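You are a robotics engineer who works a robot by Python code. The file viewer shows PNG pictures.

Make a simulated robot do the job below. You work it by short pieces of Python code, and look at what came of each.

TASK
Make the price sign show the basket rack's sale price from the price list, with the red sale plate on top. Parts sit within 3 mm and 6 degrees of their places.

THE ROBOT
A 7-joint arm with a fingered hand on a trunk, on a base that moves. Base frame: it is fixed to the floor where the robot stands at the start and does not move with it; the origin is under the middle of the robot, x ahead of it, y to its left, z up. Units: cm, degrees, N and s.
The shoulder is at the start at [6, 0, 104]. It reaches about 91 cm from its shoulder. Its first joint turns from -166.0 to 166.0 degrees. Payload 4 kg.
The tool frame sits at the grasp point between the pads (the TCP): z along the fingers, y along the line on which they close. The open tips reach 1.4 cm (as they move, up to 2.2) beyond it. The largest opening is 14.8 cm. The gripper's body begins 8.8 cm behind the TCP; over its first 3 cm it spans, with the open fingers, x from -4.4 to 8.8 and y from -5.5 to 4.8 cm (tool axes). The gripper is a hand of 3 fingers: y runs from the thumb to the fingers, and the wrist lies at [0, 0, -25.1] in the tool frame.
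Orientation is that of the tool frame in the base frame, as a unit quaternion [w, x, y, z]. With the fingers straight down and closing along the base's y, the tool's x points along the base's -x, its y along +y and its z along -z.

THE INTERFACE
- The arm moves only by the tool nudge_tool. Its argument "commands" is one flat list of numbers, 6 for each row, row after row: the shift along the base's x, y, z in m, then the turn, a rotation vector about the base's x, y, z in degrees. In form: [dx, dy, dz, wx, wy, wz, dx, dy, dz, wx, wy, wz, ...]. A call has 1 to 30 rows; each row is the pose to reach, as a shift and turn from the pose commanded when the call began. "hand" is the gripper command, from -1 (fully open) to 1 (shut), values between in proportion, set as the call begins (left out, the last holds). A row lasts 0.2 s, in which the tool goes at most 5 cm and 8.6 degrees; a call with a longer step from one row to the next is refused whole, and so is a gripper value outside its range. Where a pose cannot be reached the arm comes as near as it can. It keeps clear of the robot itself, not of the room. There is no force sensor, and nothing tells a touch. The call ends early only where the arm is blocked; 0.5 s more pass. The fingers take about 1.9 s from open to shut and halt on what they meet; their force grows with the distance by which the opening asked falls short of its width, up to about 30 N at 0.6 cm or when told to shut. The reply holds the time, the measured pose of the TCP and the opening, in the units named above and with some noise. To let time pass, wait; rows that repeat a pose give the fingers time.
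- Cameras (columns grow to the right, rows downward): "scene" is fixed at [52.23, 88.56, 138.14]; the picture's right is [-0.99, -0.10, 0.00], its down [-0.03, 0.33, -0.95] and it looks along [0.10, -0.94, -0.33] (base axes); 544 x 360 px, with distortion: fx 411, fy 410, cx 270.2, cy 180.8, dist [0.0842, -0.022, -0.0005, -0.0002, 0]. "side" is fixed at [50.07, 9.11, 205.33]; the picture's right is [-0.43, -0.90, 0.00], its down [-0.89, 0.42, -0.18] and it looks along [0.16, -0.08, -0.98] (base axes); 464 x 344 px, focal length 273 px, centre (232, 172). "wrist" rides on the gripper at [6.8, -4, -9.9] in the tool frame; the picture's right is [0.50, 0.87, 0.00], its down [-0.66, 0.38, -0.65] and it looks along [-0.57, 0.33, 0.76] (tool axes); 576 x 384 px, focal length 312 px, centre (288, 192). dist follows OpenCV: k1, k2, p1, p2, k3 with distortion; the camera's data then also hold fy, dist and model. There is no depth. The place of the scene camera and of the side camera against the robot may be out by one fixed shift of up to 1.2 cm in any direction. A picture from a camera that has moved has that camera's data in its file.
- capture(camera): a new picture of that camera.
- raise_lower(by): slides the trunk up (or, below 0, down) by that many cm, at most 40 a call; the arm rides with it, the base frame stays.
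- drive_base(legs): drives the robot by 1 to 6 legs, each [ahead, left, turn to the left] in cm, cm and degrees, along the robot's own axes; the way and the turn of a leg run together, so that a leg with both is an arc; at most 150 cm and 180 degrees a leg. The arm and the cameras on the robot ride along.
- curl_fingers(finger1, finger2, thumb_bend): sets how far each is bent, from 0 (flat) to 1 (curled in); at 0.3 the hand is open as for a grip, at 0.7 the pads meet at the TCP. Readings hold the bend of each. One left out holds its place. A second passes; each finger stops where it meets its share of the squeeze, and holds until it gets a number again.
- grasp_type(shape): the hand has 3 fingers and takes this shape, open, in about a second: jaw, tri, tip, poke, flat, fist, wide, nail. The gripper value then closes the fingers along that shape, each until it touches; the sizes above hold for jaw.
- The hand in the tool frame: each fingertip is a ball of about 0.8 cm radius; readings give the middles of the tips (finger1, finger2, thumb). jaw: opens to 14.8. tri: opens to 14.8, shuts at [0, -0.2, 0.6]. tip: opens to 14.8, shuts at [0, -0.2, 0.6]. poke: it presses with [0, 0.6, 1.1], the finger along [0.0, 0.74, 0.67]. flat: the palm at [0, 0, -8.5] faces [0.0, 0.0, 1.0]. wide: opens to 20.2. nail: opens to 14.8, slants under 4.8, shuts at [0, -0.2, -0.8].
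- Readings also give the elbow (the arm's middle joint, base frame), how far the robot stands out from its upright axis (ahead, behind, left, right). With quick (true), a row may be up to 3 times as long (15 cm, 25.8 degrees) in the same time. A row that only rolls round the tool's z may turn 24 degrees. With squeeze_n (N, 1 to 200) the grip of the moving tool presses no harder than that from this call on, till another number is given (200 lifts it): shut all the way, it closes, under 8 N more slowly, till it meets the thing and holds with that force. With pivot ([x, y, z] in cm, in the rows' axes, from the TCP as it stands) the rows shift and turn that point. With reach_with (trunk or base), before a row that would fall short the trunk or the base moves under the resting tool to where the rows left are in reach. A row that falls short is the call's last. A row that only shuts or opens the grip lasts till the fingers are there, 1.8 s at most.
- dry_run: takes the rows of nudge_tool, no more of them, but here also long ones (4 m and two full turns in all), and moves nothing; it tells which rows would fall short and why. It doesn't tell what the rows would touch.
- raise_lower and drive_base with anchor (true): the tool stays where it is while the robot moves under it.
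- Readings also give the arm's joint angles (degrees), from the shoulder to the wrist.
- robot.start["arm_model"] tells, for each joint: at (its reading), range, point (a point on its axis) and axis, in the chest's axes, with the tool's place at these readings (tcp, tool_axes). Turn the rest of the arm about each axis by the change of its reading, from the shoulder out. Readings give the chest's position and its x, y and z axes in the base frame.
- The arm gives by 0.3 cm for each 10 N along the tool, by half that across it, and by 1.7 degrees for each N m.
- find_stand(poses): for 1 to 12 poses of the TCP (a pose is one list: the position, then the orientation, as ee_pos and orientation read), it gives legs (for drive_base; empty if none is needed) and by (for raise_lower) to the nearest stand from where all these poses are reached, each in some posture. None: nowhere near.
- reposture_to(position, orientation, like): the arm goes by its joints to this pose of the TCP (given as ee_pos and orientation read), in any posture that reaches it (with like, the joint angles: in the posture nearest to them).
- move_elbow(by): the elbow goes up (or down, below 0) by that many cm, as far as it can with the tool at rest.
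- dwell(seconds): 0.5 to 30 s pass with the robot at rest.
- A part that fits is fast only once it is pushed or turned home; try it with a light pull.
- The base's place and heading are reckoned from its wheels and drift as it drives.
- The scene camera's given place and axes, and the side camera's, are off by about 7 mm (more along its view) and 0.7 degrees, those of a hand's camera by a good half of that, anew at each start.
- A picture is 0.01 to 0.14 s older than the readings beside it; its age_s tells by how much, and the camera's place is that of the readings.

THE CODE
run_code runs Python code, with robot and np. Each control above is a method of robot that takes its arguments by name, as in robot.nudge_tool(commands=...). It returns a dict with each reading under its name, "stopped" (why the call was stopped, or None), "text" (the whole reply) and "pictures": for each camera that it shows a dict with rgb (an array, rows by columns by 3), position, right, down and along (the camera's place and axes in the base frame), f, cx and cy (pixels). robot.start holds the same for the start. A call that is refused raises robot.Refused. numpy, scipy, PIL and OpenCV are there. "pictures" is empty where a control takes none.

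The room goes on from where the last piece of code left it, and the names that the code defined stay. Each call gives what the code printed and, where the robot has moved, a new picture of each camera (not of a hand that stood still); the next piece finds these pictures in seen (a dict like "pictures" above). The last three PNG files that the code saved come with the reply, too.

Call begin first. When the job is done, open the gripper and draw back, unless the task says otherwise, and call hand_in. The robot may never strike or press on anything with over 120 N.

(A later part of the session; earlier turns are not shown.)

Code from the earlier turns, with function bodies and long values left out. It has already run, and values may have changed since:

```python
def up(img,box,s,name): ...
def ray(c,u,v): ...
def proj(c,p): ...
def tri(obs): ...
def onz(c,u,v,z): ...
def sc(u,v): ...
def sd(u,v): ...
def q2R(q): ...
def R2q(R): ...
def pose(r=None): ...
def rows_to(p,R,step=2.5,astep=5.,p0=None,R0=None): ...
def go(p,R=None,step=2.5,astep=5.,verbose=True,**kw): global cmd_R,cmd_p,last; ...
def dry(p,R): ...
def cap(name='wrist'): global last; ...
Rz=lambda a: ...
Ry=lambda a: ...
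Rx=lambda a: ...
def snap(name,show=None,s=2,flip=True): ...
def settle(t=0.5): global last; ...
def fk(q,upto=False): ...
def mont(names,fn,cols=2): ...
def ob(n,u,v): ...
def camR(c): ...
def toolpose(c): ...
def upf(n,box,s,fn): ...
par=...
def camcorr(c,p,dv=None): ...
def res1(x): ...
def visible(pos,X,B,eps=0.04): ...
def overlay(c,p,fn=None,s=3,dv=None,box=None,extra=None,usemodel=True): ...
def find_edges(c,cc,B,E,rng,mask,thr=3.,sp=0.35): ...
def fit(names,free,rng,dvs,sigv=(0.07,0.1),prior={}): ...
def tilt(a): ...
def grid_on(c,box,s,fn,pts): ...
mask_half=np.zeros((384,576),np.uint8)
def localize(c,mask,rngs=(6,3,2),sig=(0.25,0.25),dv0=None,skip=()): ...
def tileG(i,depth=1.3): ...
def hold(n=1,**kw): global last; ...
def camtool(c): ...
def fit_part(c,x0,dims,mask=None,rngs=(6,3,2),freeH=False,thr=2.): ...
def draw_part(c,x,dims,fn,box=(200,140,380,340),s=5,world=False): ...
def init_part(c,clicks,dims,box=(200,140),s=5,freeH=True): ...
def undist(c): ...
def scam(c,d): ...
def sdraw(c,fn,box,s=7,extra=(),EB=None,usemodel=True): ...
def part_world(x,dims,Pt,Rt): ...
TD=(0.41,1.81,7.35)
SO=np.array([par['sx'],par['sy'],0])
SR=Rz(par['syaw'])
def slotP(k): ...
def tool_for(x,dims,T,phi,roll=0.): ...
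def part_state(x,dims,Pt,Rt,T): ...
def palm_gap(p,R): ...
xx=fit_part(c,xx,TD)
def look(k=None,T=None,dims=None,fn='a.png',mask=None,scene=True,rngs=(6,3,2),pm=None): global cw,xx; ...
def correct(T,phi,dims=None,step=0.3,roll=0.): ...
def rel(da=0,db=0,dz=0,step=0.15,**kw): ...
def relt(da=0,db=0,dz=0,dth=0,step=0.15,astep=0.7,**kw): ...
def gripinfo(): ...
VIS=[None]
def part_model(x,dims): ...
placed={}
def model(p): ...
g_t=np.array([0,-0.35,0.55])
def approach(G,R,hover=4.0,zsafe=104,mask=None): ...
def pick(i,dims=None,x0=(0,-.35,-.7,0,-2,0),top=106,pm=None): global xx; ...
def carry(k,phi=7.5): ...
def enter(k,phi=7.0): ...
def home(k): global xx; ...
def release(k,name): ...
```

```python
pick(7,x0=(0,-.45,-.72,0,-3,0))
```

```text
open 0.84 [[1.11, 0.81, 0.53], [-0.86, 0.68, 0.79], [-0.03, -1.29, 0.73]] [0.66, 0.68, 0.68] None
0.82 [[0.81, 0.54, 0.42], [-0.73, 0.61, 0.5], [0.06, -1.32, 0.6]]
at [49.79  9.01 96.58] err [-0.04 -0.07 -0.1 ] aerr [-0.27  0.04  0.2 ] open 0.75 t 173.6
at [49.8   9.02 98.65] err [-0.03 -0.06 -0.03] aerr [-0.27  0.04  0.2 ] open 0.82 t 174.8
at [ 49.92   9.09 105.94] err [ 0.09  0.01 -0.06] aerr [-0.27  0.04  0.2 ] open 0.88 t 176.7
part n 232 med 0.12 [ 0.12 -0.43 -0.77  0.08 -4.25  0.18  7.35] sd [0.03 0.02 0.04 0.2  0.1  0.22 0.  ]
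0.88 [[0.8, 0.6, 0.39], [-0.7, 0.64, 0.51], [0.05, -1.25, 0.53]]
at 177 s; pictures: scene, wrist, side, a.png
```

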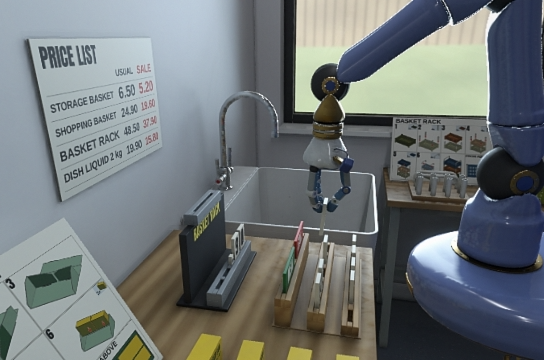

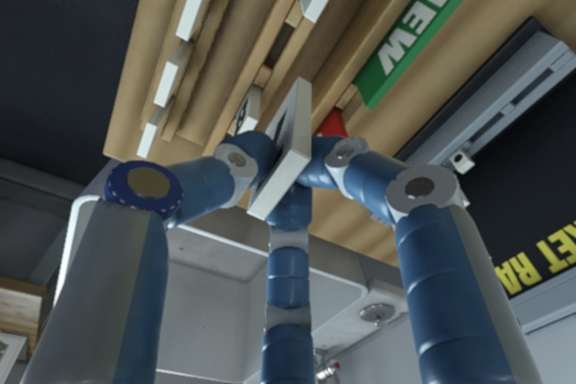

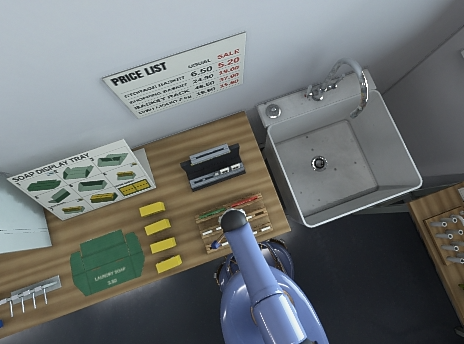

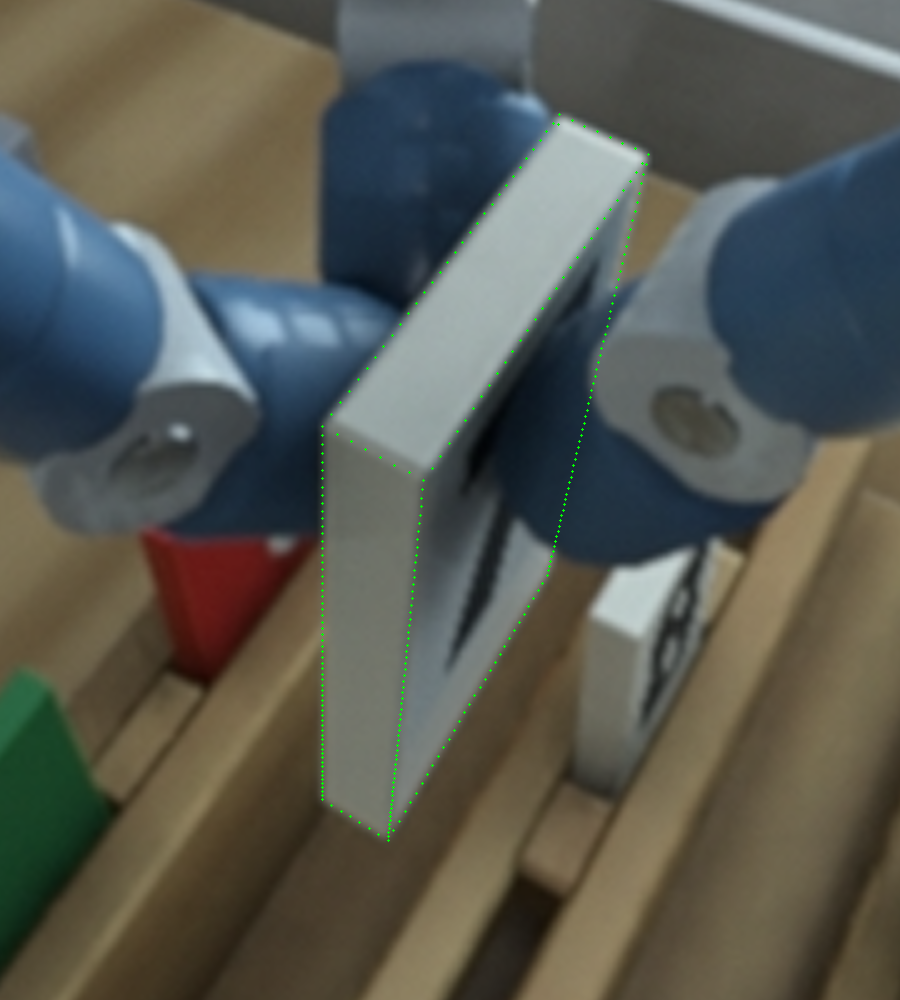

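```python
e,w=carry(1)
```

```text
palm gap at mouth (0.74, 1.58)
at [ 64.6   11.11 105.94] err [ 0.06  0.15 -0.06] aerr [ 0.09  0.16 -0.06] open 0.88 t 179.3
at [68.05 10.53 98.72] err [ 0.01 -0.1  -0.12] aerr [ 0.16 -0.08  0.02] open 0.88 t 181.0
at [70.57 10.56 96.37] err [0.03 0.2  0.03] aerr [ 0.16 -0.08  0.02] open 0.88 t 182.6
part n 232 med 0.12 [ 0.12 -0.44 -0.79  0.2  -4.53  0.07  7.35] sd [0.03 0.02 0.04 0.19 0.1  0.22 0.  ]
loc n 232 med 0.23 dv [-0.07  0.04  0.18  0.02 -0.09 -0.  ] sd [0.02 0.01 0.01] | true-cmd [-0.13  0.02  0.03] [ 0.21 -0.14 -0.1 ]
bottom-target (a,b,z) [-0.19  0.06  1.05] rot [ 0.32 -7.93 -0.22] palm gap (1.35, 1.73)
at 183 s; pictures: scene, wrist, side, a.png, s.png
```

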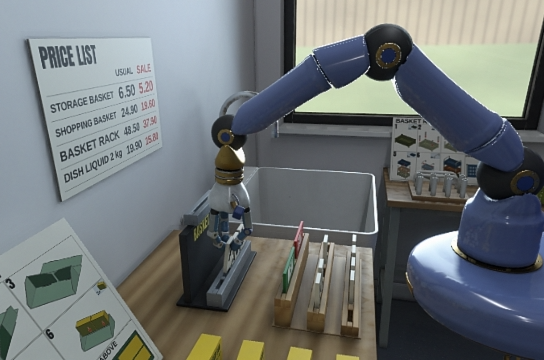

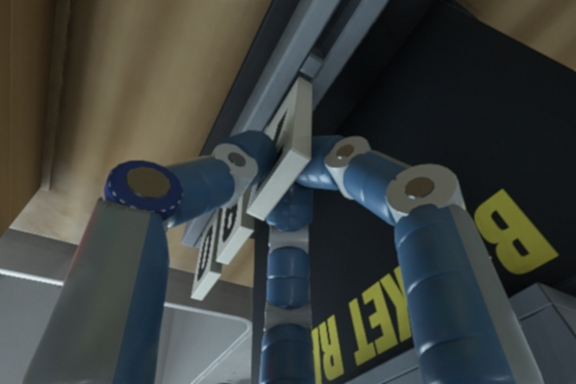

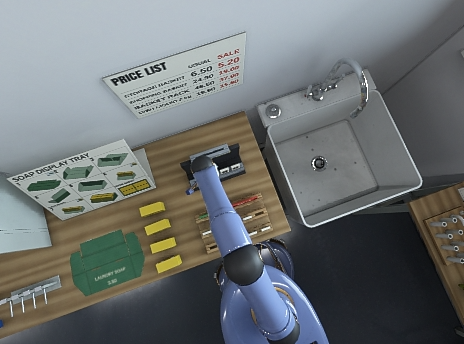

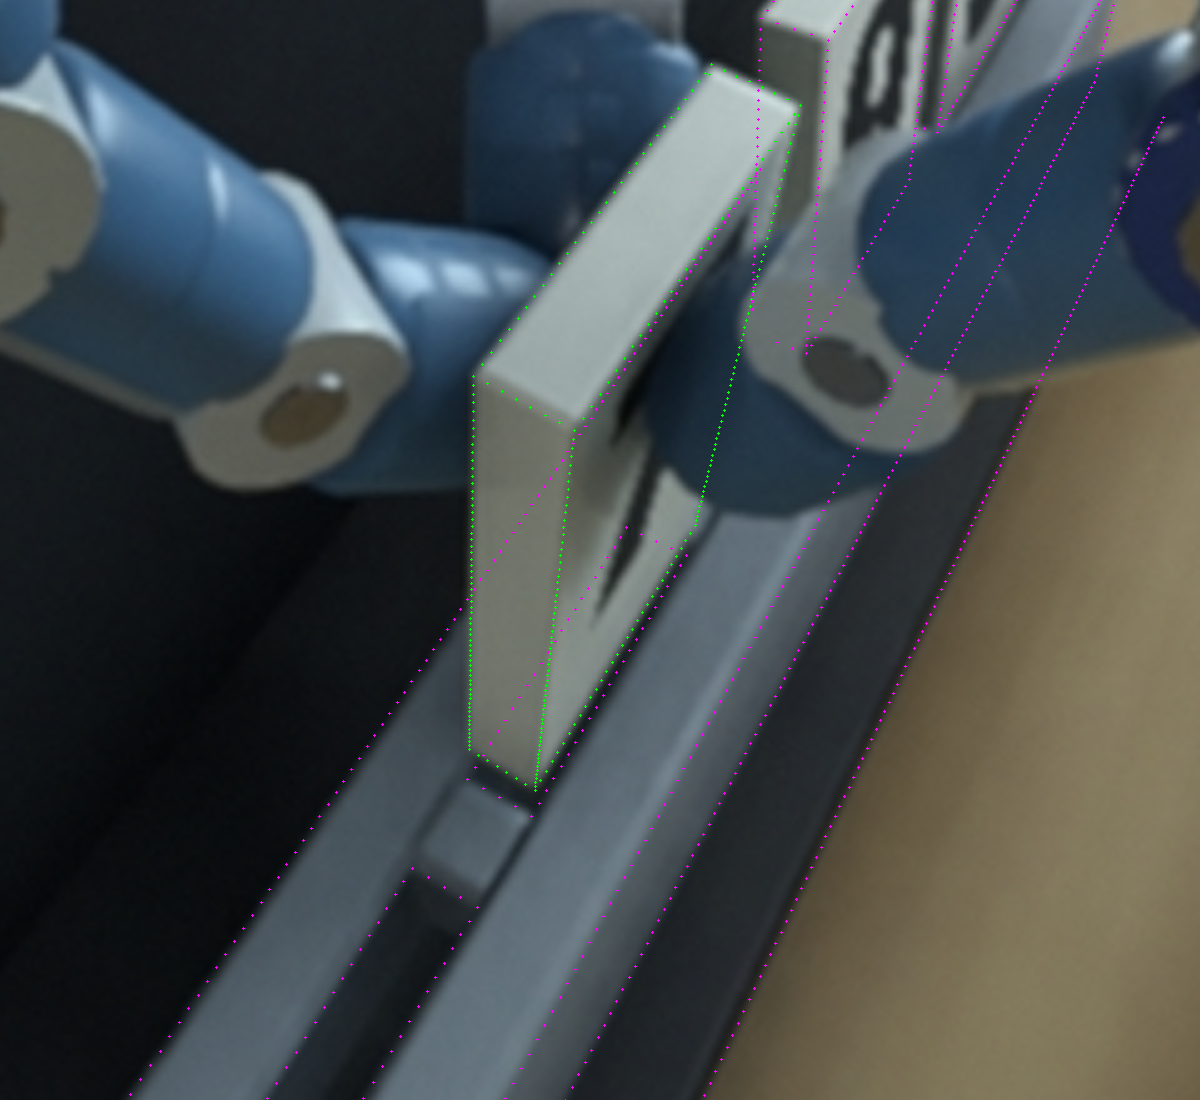

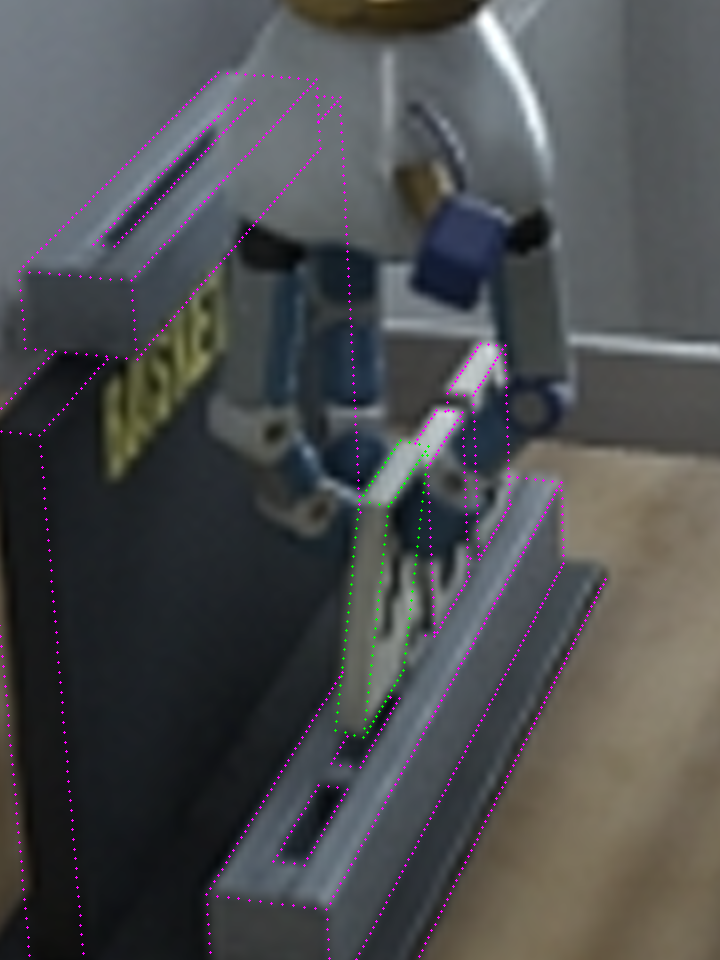

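```python
e,w=enter(1)
```

```text
at [70.68 10.29 95.47] err [-0.11 -0.02 -0.07] aerr [-0.21 -0.04 -0.2 ] open 0.88 t 184.2
part n 232 med 0.14 [ 0.12 -0.44 -0.78  0.1  -4.72  0.13  7.35] sd [0.03 0.02 0.04 0.2  0.1  0.23 0.  ]
loc n 229 med 0.23 dv [-0.08  0.01  0.07  0.09 -0.12 -0.01] sd [0.01 0.01 0.02] | true-cmd [-0.17 -0.04 -0.09] [-0.13 -0.18 -0.23]
bottom-target (a,b,z) [-0.07 -0.12  0.13] rot [-0.45 -7.22 -0.04] palm gap (0.55, 1.39)
at [70.71 10.49 95.5 ] err [-0.1   0.09 -0.04] aerr [-0.13 -0.12 -0.03] open 0.88 t 185.2
part n 232 med 0.13 [ 0.12 -0.44 -0.78  0.08 -4.71  0.07  7.35] sd [0.03 0.02 0.04 0.2  0.1  0.22 0.  ]
loc n 233 med 0.23 dv [-0.07 -0.08 -0.12  0.07 -0.08  0.02] sd [0.01 0.01 0.02] | true-cmd [-0.2  -0.03 -0.03] [-0.16 -0.19 -0.23]
bottom-target (a,b,z) [-0.08 -0.02  0.19] rot [-0.49 -7.22 -0.11] palm gap (0.57, 1.4)
at [70.95 10.42 94.79] err [ 0.07  0.03 -0.07] aerr [-0.21 -0.04 -0.12] open 0.88 t 186.9
part n 178 med 0.12 [ 0.15 -0.45 -0.81  0.26 -4.13  0.1   7.35] sd [0.04 0.02 0.06 0.59 0.36 0.29 0.  ]
loc n 234 med 0.24 dv [-0.08 -0.14  0.02  0.18 -0.06  0.07] sd [0.01 0.02 0.02] | true-cmd [-0.14  0.01 -0.01] [-0.06 -0.2  -0.21]
bottom-target (a,b,z) [-0.03  0.09 -0.46] rot [-0.21 -6.66 -0.07] palm gap (0.43, 1.28)
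grip [-0.71  3.55 94.38] top [-0.88  3.71 95.63] hand tilt 2.5 [[0.77, 0.48, 0.44], [-0.71, 0.51, 0.53], [0.05, -1.25, 0.53]]
at 187 s; pictures: scene, wrist, side, a.png, s.png
```

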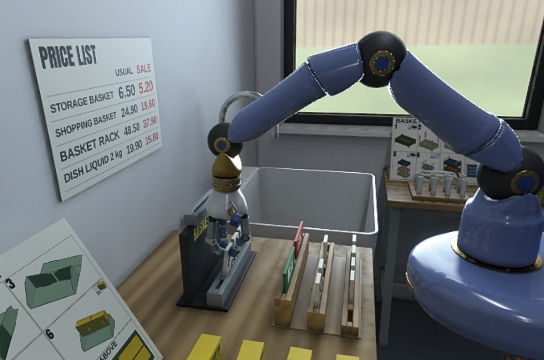

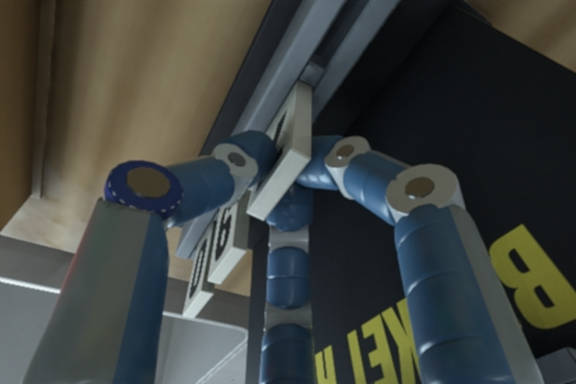

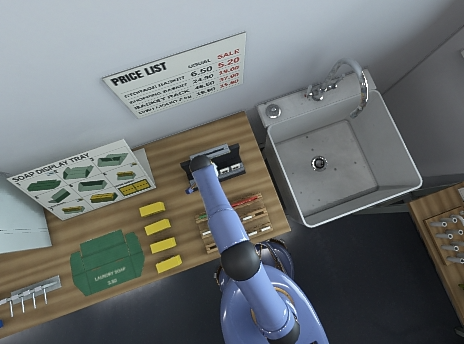

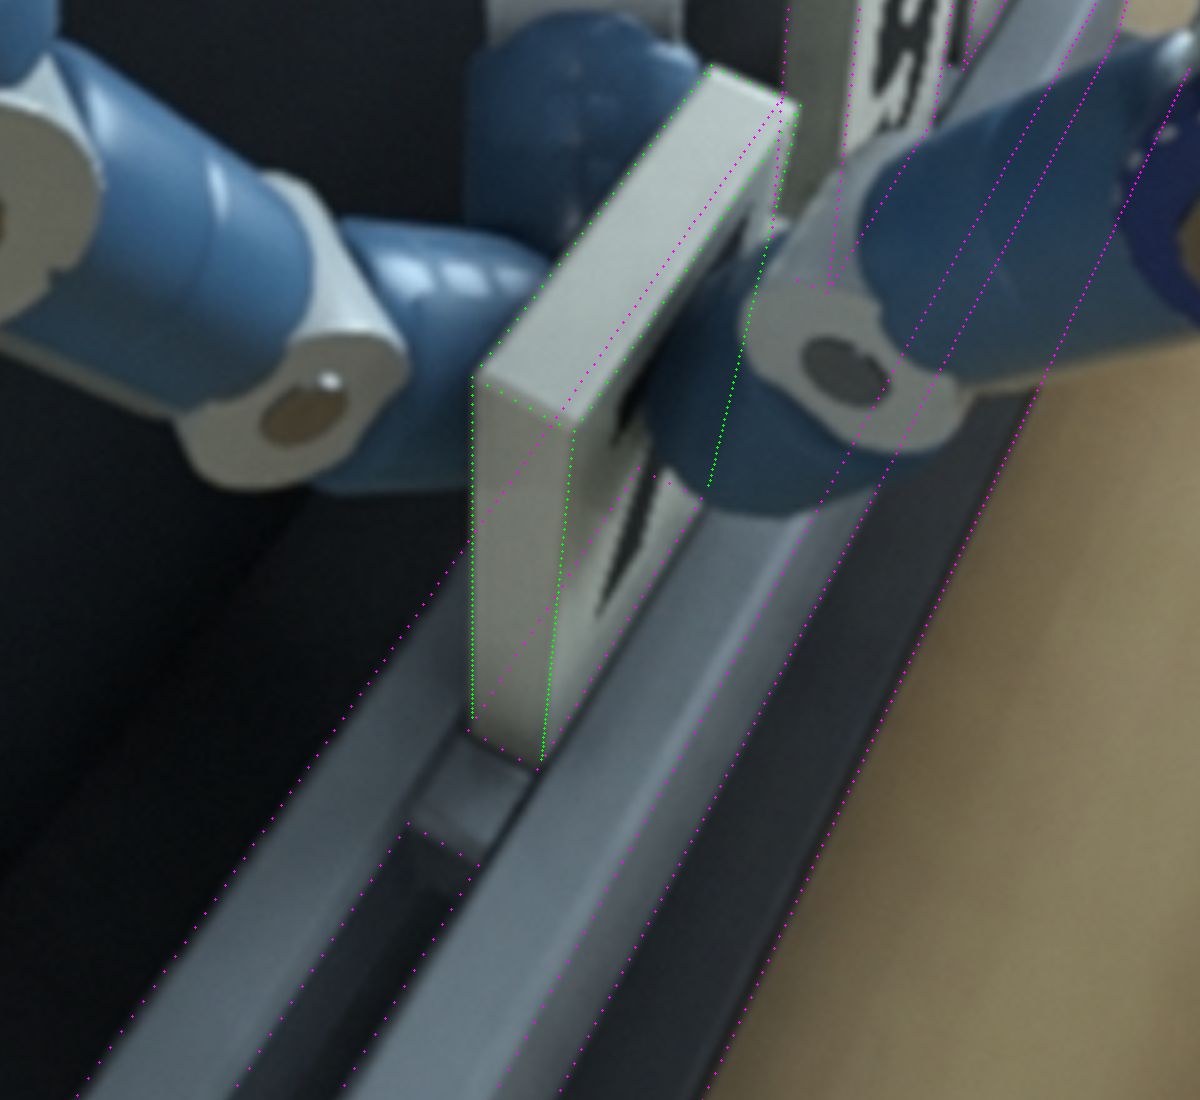

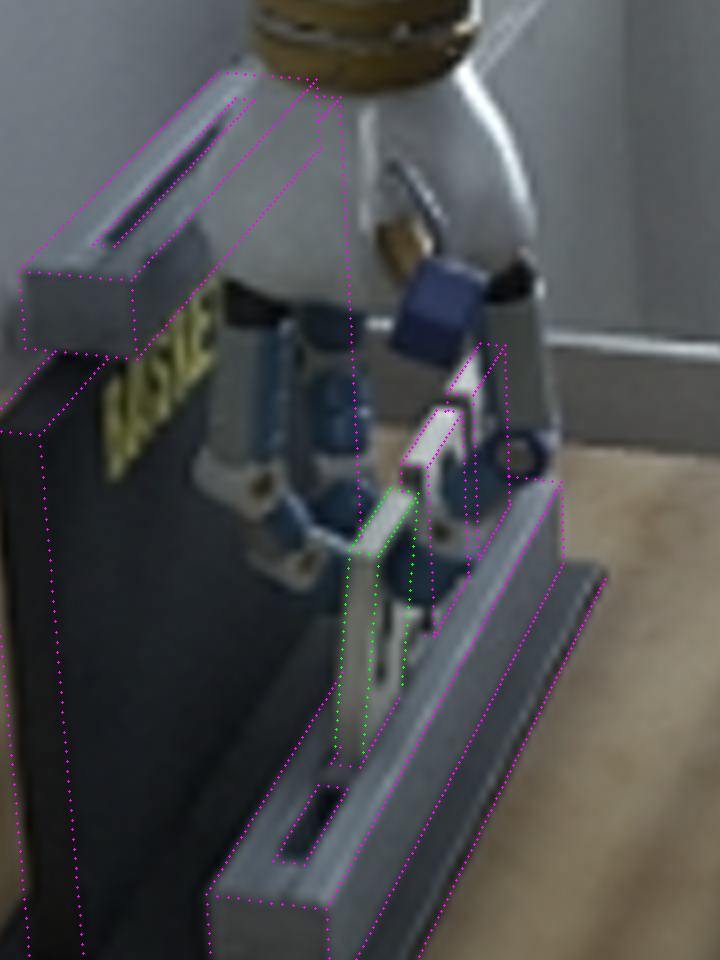

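```python
home(1)
```

```text
at [71.03 10.45 94.32] err [-0.02  0.08 -0.04] aerr [ 0.09  0.1  -0.11] open 0.9 t 188.6
at [71.49 10.24 93.63] err [-0.08 -0.08  0.02] aerr [ 0.24 -0.01 -0.17] open 0.96 t 190.2
part n 143 med 0.15 [ 0.19 -0.12 -0.89  0.26  9.24  0.42  7.35] sd [0.05 0.03 0.07 0.63 0.69 0.38 0.  ]
loc n 213 med 0.22 dv [-0.09 -0.09  0.04  0.1  -0.15  0.01] sd [0.01 0.01 0.03] | true-cmd [-0.23 -0.12  0.11] [ 0.32 -0.11 -0.19]
bottom-target (a,b,z) [-0.08  0.04 -1.56] rot [0.14 0.33 0.22] palm gap (0.82, 1.66)
grip [-0.05  3.42 93.23] top [-0.04  3.61 94.58] hand tilt 8.9 [[0.91, 0.55, 0.37], [-0.68, 0.6, 0.46], [0.05, -1.25, 0.53]]
at 191 s; pictures: scene, wrist, side, a.png, s.png
```

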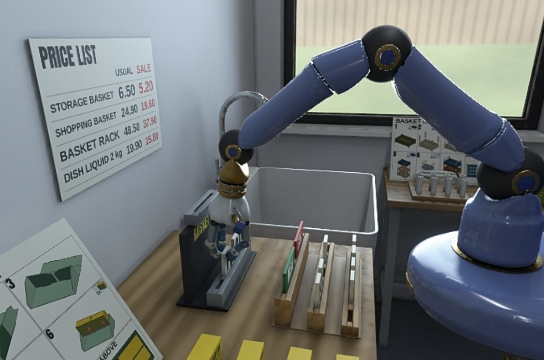

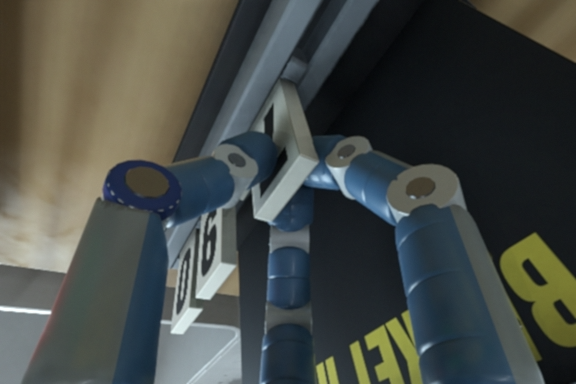

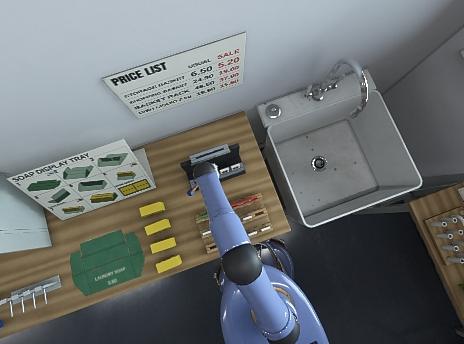

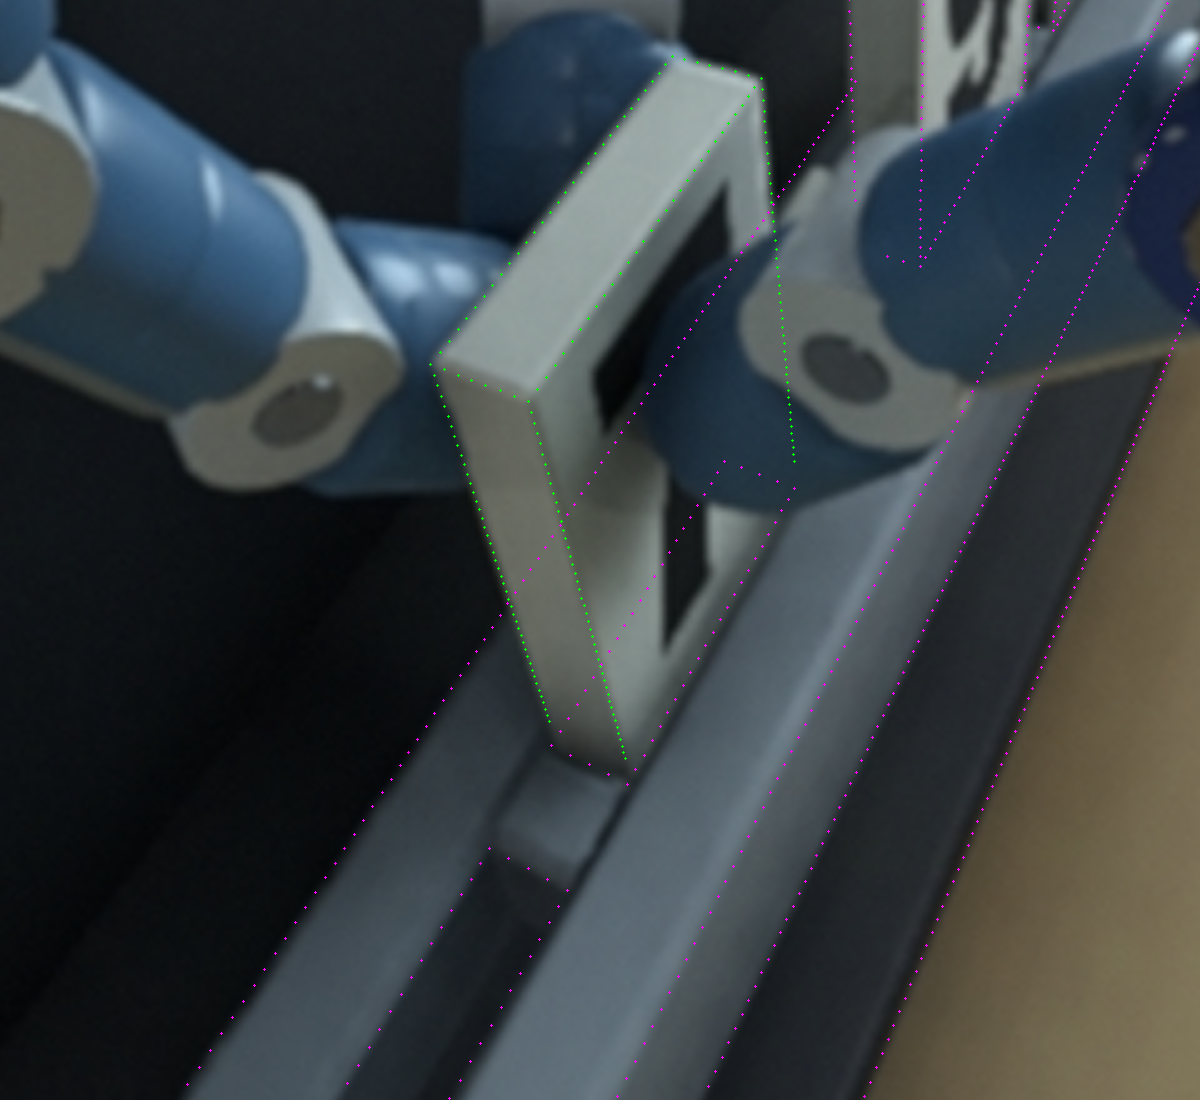

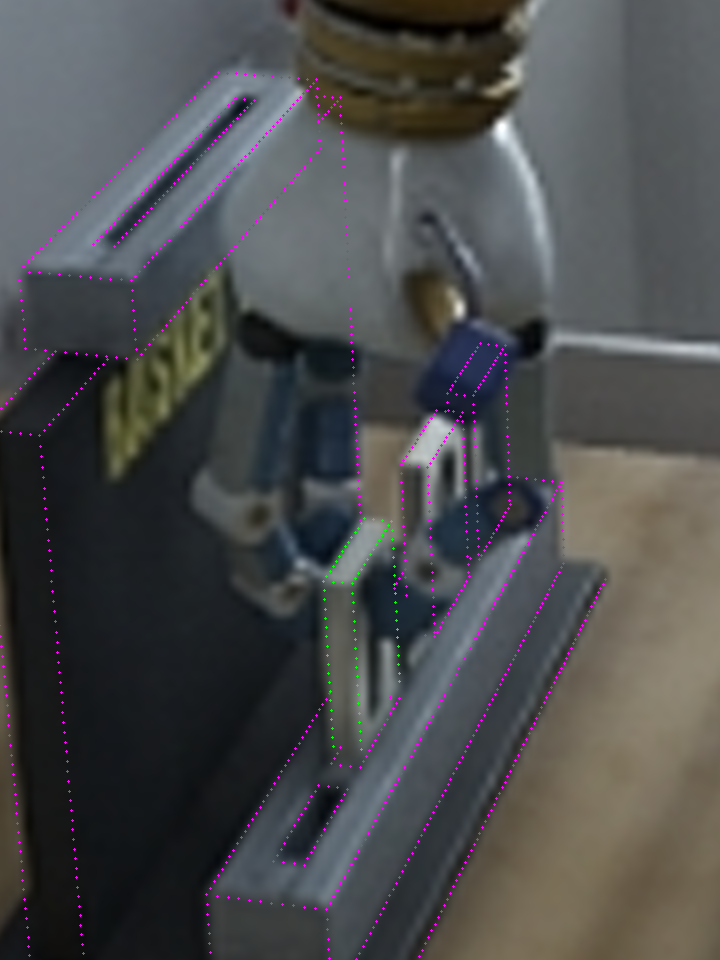

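```python
release(1,'P7')
R3=tilt(0); p3=tileG(3,1.2)-R3@g_t
print(p3,dry(p3,R3))
```

```text
at [71.51 10.25 93.59] err [-0.06 -0.07  0.13] aerr [ 0.24 -0.01 -0.17] open 0.97 t 191.4
at [71.46 10.25 93.63] err [-0.11 -0.07 -0.13] aerr [ 0.24 -0.01 -0.17] open 0.97 t 192.0
open 3.21 [[2.11, 1.2, 0.68], [-2.11, 1.18, 0.56], [-0.05, -2.41, 0.59]] [0.62, 0.61, 0.62] None
at [71.52 10.42 97.64] err [-0.05  0.1   0.08] aerr [ 0.23 -0.17 -0.17] open 3.21 t 195.8
at [ 68.48  10.64 100.65] err [-0.11  0.    0.09] aerr [ 0.3  -0.25 -0.16] open 3.21 t 197.2
loc n 301 med 0.26 dv [-0.07 -0.01  0.07 -0.16 -0.03 -0.08] sd [0.03 0.02 0.01] | true-cmd [-0.13 -0.03 -0.03] [ 0.08 -0.21 -0.35]
[42.77  4.25 92.23] every row is in reach
fingertips at the last pose, as now bent (base frame): [[44.2, 6.2, 91.6], [43.7, 2.0, 91.6], [40.4, 4.5, 91.6]]
at 198 s; pictures: scene, wrist, side, a.png
```

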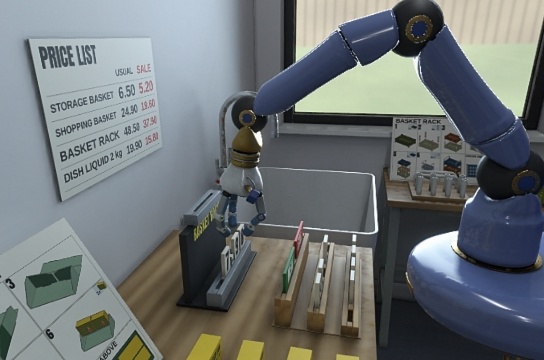

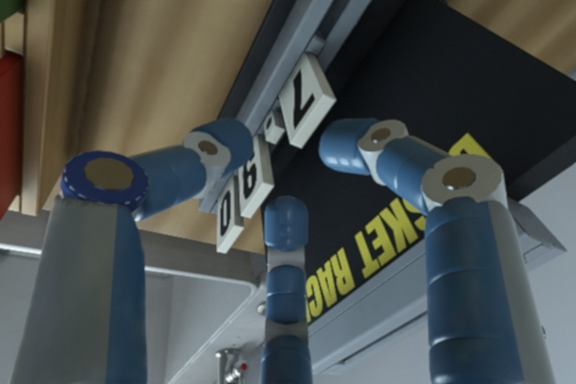

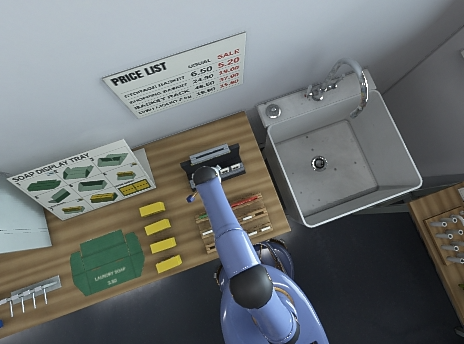

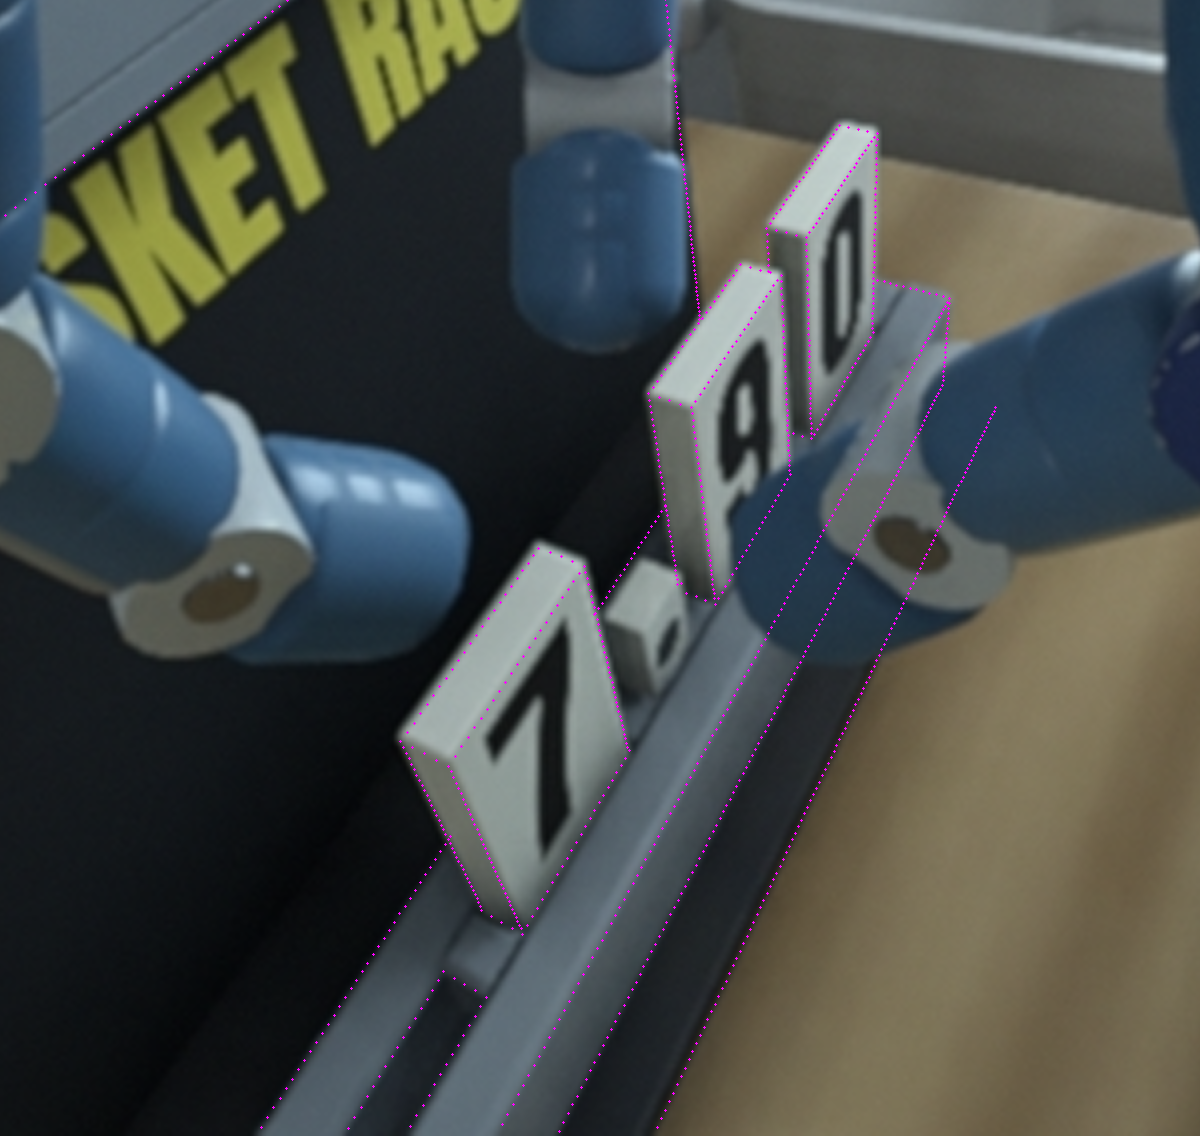

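```python
approach(tileG(3,1.2),tilt(0))
```

```text
at [ 68.55  10.42 104.01] err [-0.04 -0.22  0.01] aerr [ 0.23 -0.17 -0.17] open 3.21 t 198.7
at [ 42.79   4.16 104.12] err [ 0.02 -0.09  0.12] aerr [-0.02 -0.32  0.04] open 3.58 t 201.5
at [42.62  4.31 96.23] err [-0.15  0.06 -0.  ] aerr [-0.09 -0.08  0.04] open 3.58 t 203.2
loc n 265 med 0.19 dv [ 0.01  0.06 -0.06  0.12 -0.11 -0.07] sd [0.01 0.01 0.02] | true-cmd [-0.05  0.03 -0.08] [-0.04 -0.04  0.03]
at [42.64  4.17 92.28] err [-0.18 -0.05 -0.03] aerr [ 0.   -0.    0.04] open 3.58 t 204.9
loc n 173 med 0.19 dv [-0.04  0.02  0.09  0.07 -0.01  0.03] sd [0.01 0.02 0.02] | true-cmd [-0.16  0.06  0.06] [-0.03  0.03  0.04]
left [ 0.1  -0.03 -0.14]
at [42.89  4.09 92.22] err [-0.03 -0.09  0.05] aerr [-0.09 -0.08  0.04] open 3.58 t 206.0
loc n 175 med 0.19 dv [-0.15  0.1   0.08  0.04 -0.03 -0.01] sd [0.01 0.02 0.02] | true-cmd [-0.11  0.12  0.08] [0.02 0.01 0.04]
left [-0.05 -0.06 -0.01]
[3.1, 15.3, -9.0, 141.6, 5.7, 23.4, -10.8]
at 206 s; pictures: scene, wrist, side, a.png
```

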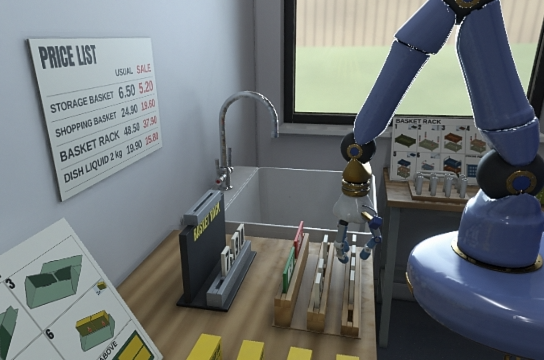

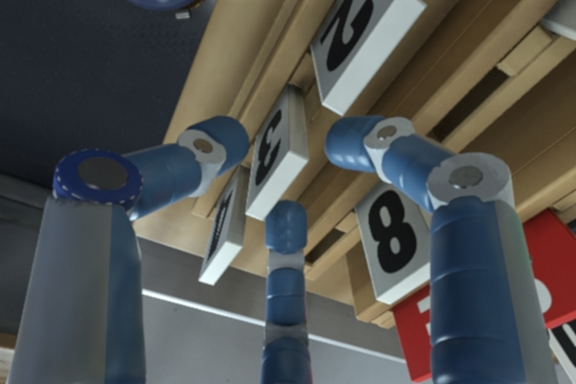

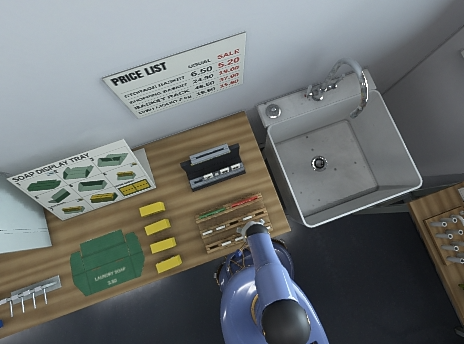

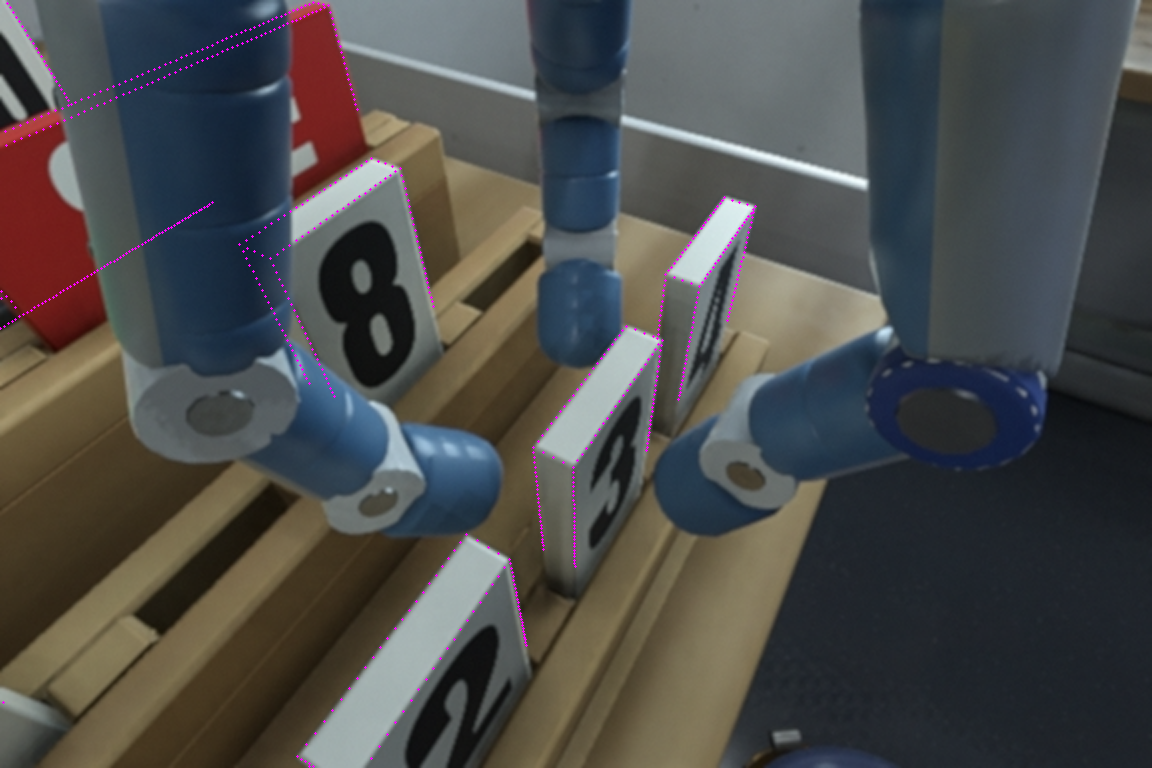

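```python
pick(3,x0=(0,-.45,-.72,0,-3,0))
```

```text
open 0.92 [[1.02, 0.61, 0.66], [-1.2, 0.68, 0.52], [0.04, -1.54, 0.62]] [0.68, 0.67, 0.67] None
0.94 [[0.71, 0.61, 0.52], [-0.66, 0.53, 0.45], [-0.01, -1.29, 0.56]]
at [42.92  4.08 94.43] err [ 0.   -0.1  -0.14] aerr [-0.09 -0.08  0.04] open 0.96 t 211.1
at [42.86  4.32 96.56] err [-0.06  0.14 -0.01] aerr [-0.09 -0.08  0.04] open 0.96 t 212.3
at [ 42.92   4.29 105.96] err [ 0.    0.11 -0.04] aerr [-0.09 -0.08  0.04] open 0.96 t 214.3
part n 232 med 0.19 [-0.2  -0.43 -0.72  2.48 -4.18 -0.78  7.35] sd [0.04 0.02 0.05 0.23 0.12 0.21 0.  ]
0.96 [[0.68, 0.52, 0.38], [-0.88, 0.47, 0.41], [-0.02, -1.34, 0.56]]
at 215 s; pictures: scene, wrist, side, a.png
```

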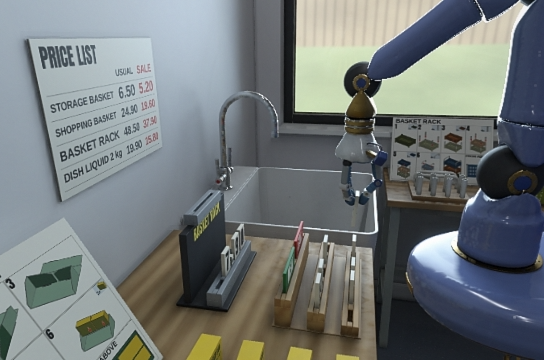

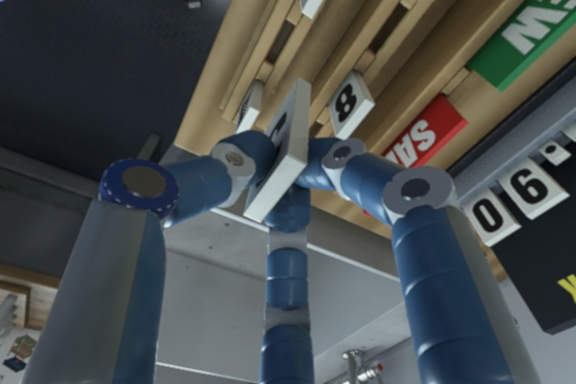

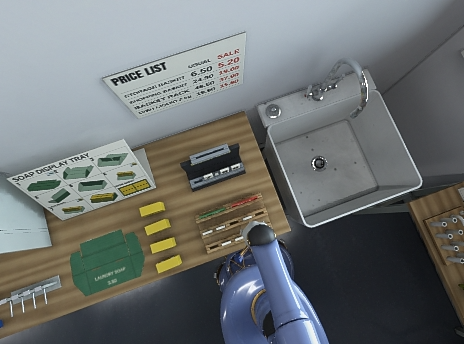

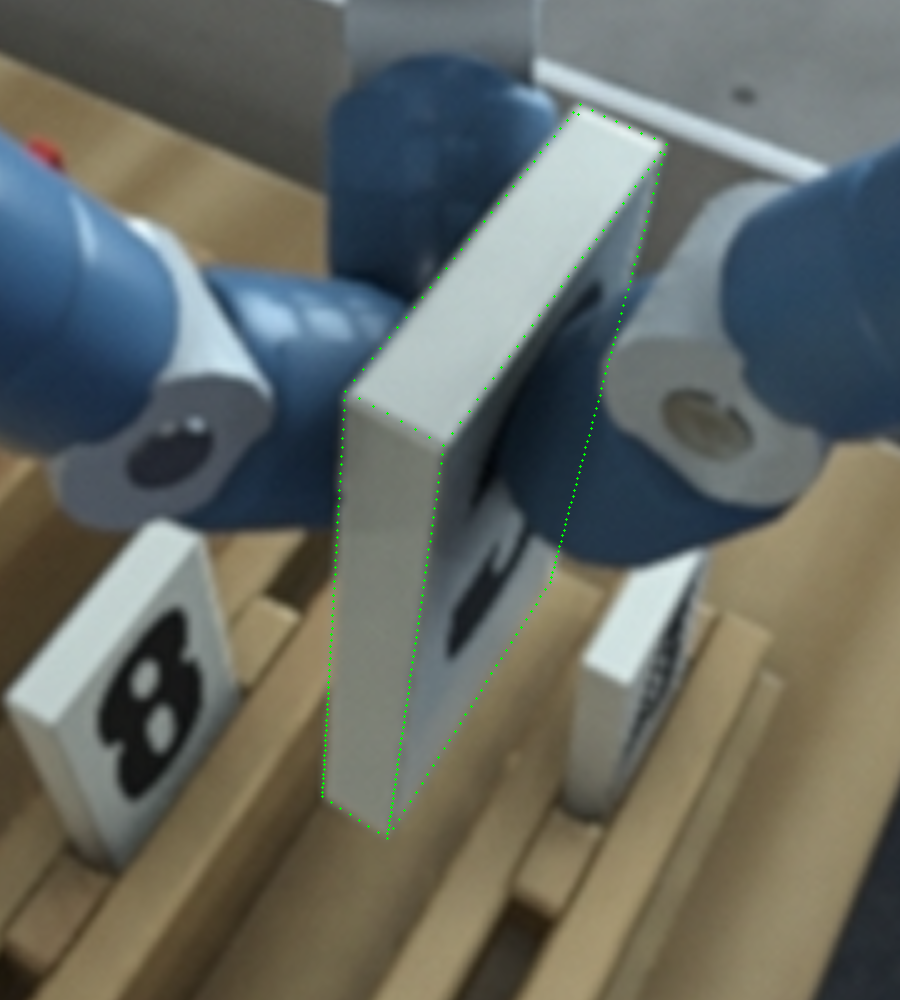

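```python
e,w=carry(0)
```

```text
palm gap at mouth (1.02, 1.59)
at [ 65.06  15.96 105.94] err [-0.03 -0.04 -0.06] aerr [ 0.27 -0.08 -0.21] open 0.94 t 218.0
at [68.48 15.46 98.82] err [-0.11 -0.21 -0.06] aerr [ 0.19  0.01 -0.22] open 0.94 t 219.7
at [71.11 15.37 96.32] err [ 0.02 -0.03 -0.06] aerr [ 0.27 -0.07 -0.13] open 0.94 t 221.3
part n 234 med 0.15 [-0.08 -0.46 -0.81  1.26 -3.93 -0.39  7.35] sd [0.03 0.02 0.05 0.2  0.1  0.24 0.  ]
loc n 321 med 0.24 dv [-0.18 -0.05  0.05 -0.07 -0.2  -0.02] sd [0.02 0.01 0.02] | true-cmd [-0.14 -0.07 -0.04] [ 0.21 -0.23 -0.15]
bottom-target (a,b,z) [-0.29 -0.08  1.04] rot [-1.04 -7.47  0.18] palm gap (1.53, 1.76)
at 222 s; pictures: scene, wrist, side, a.png, s.png
```

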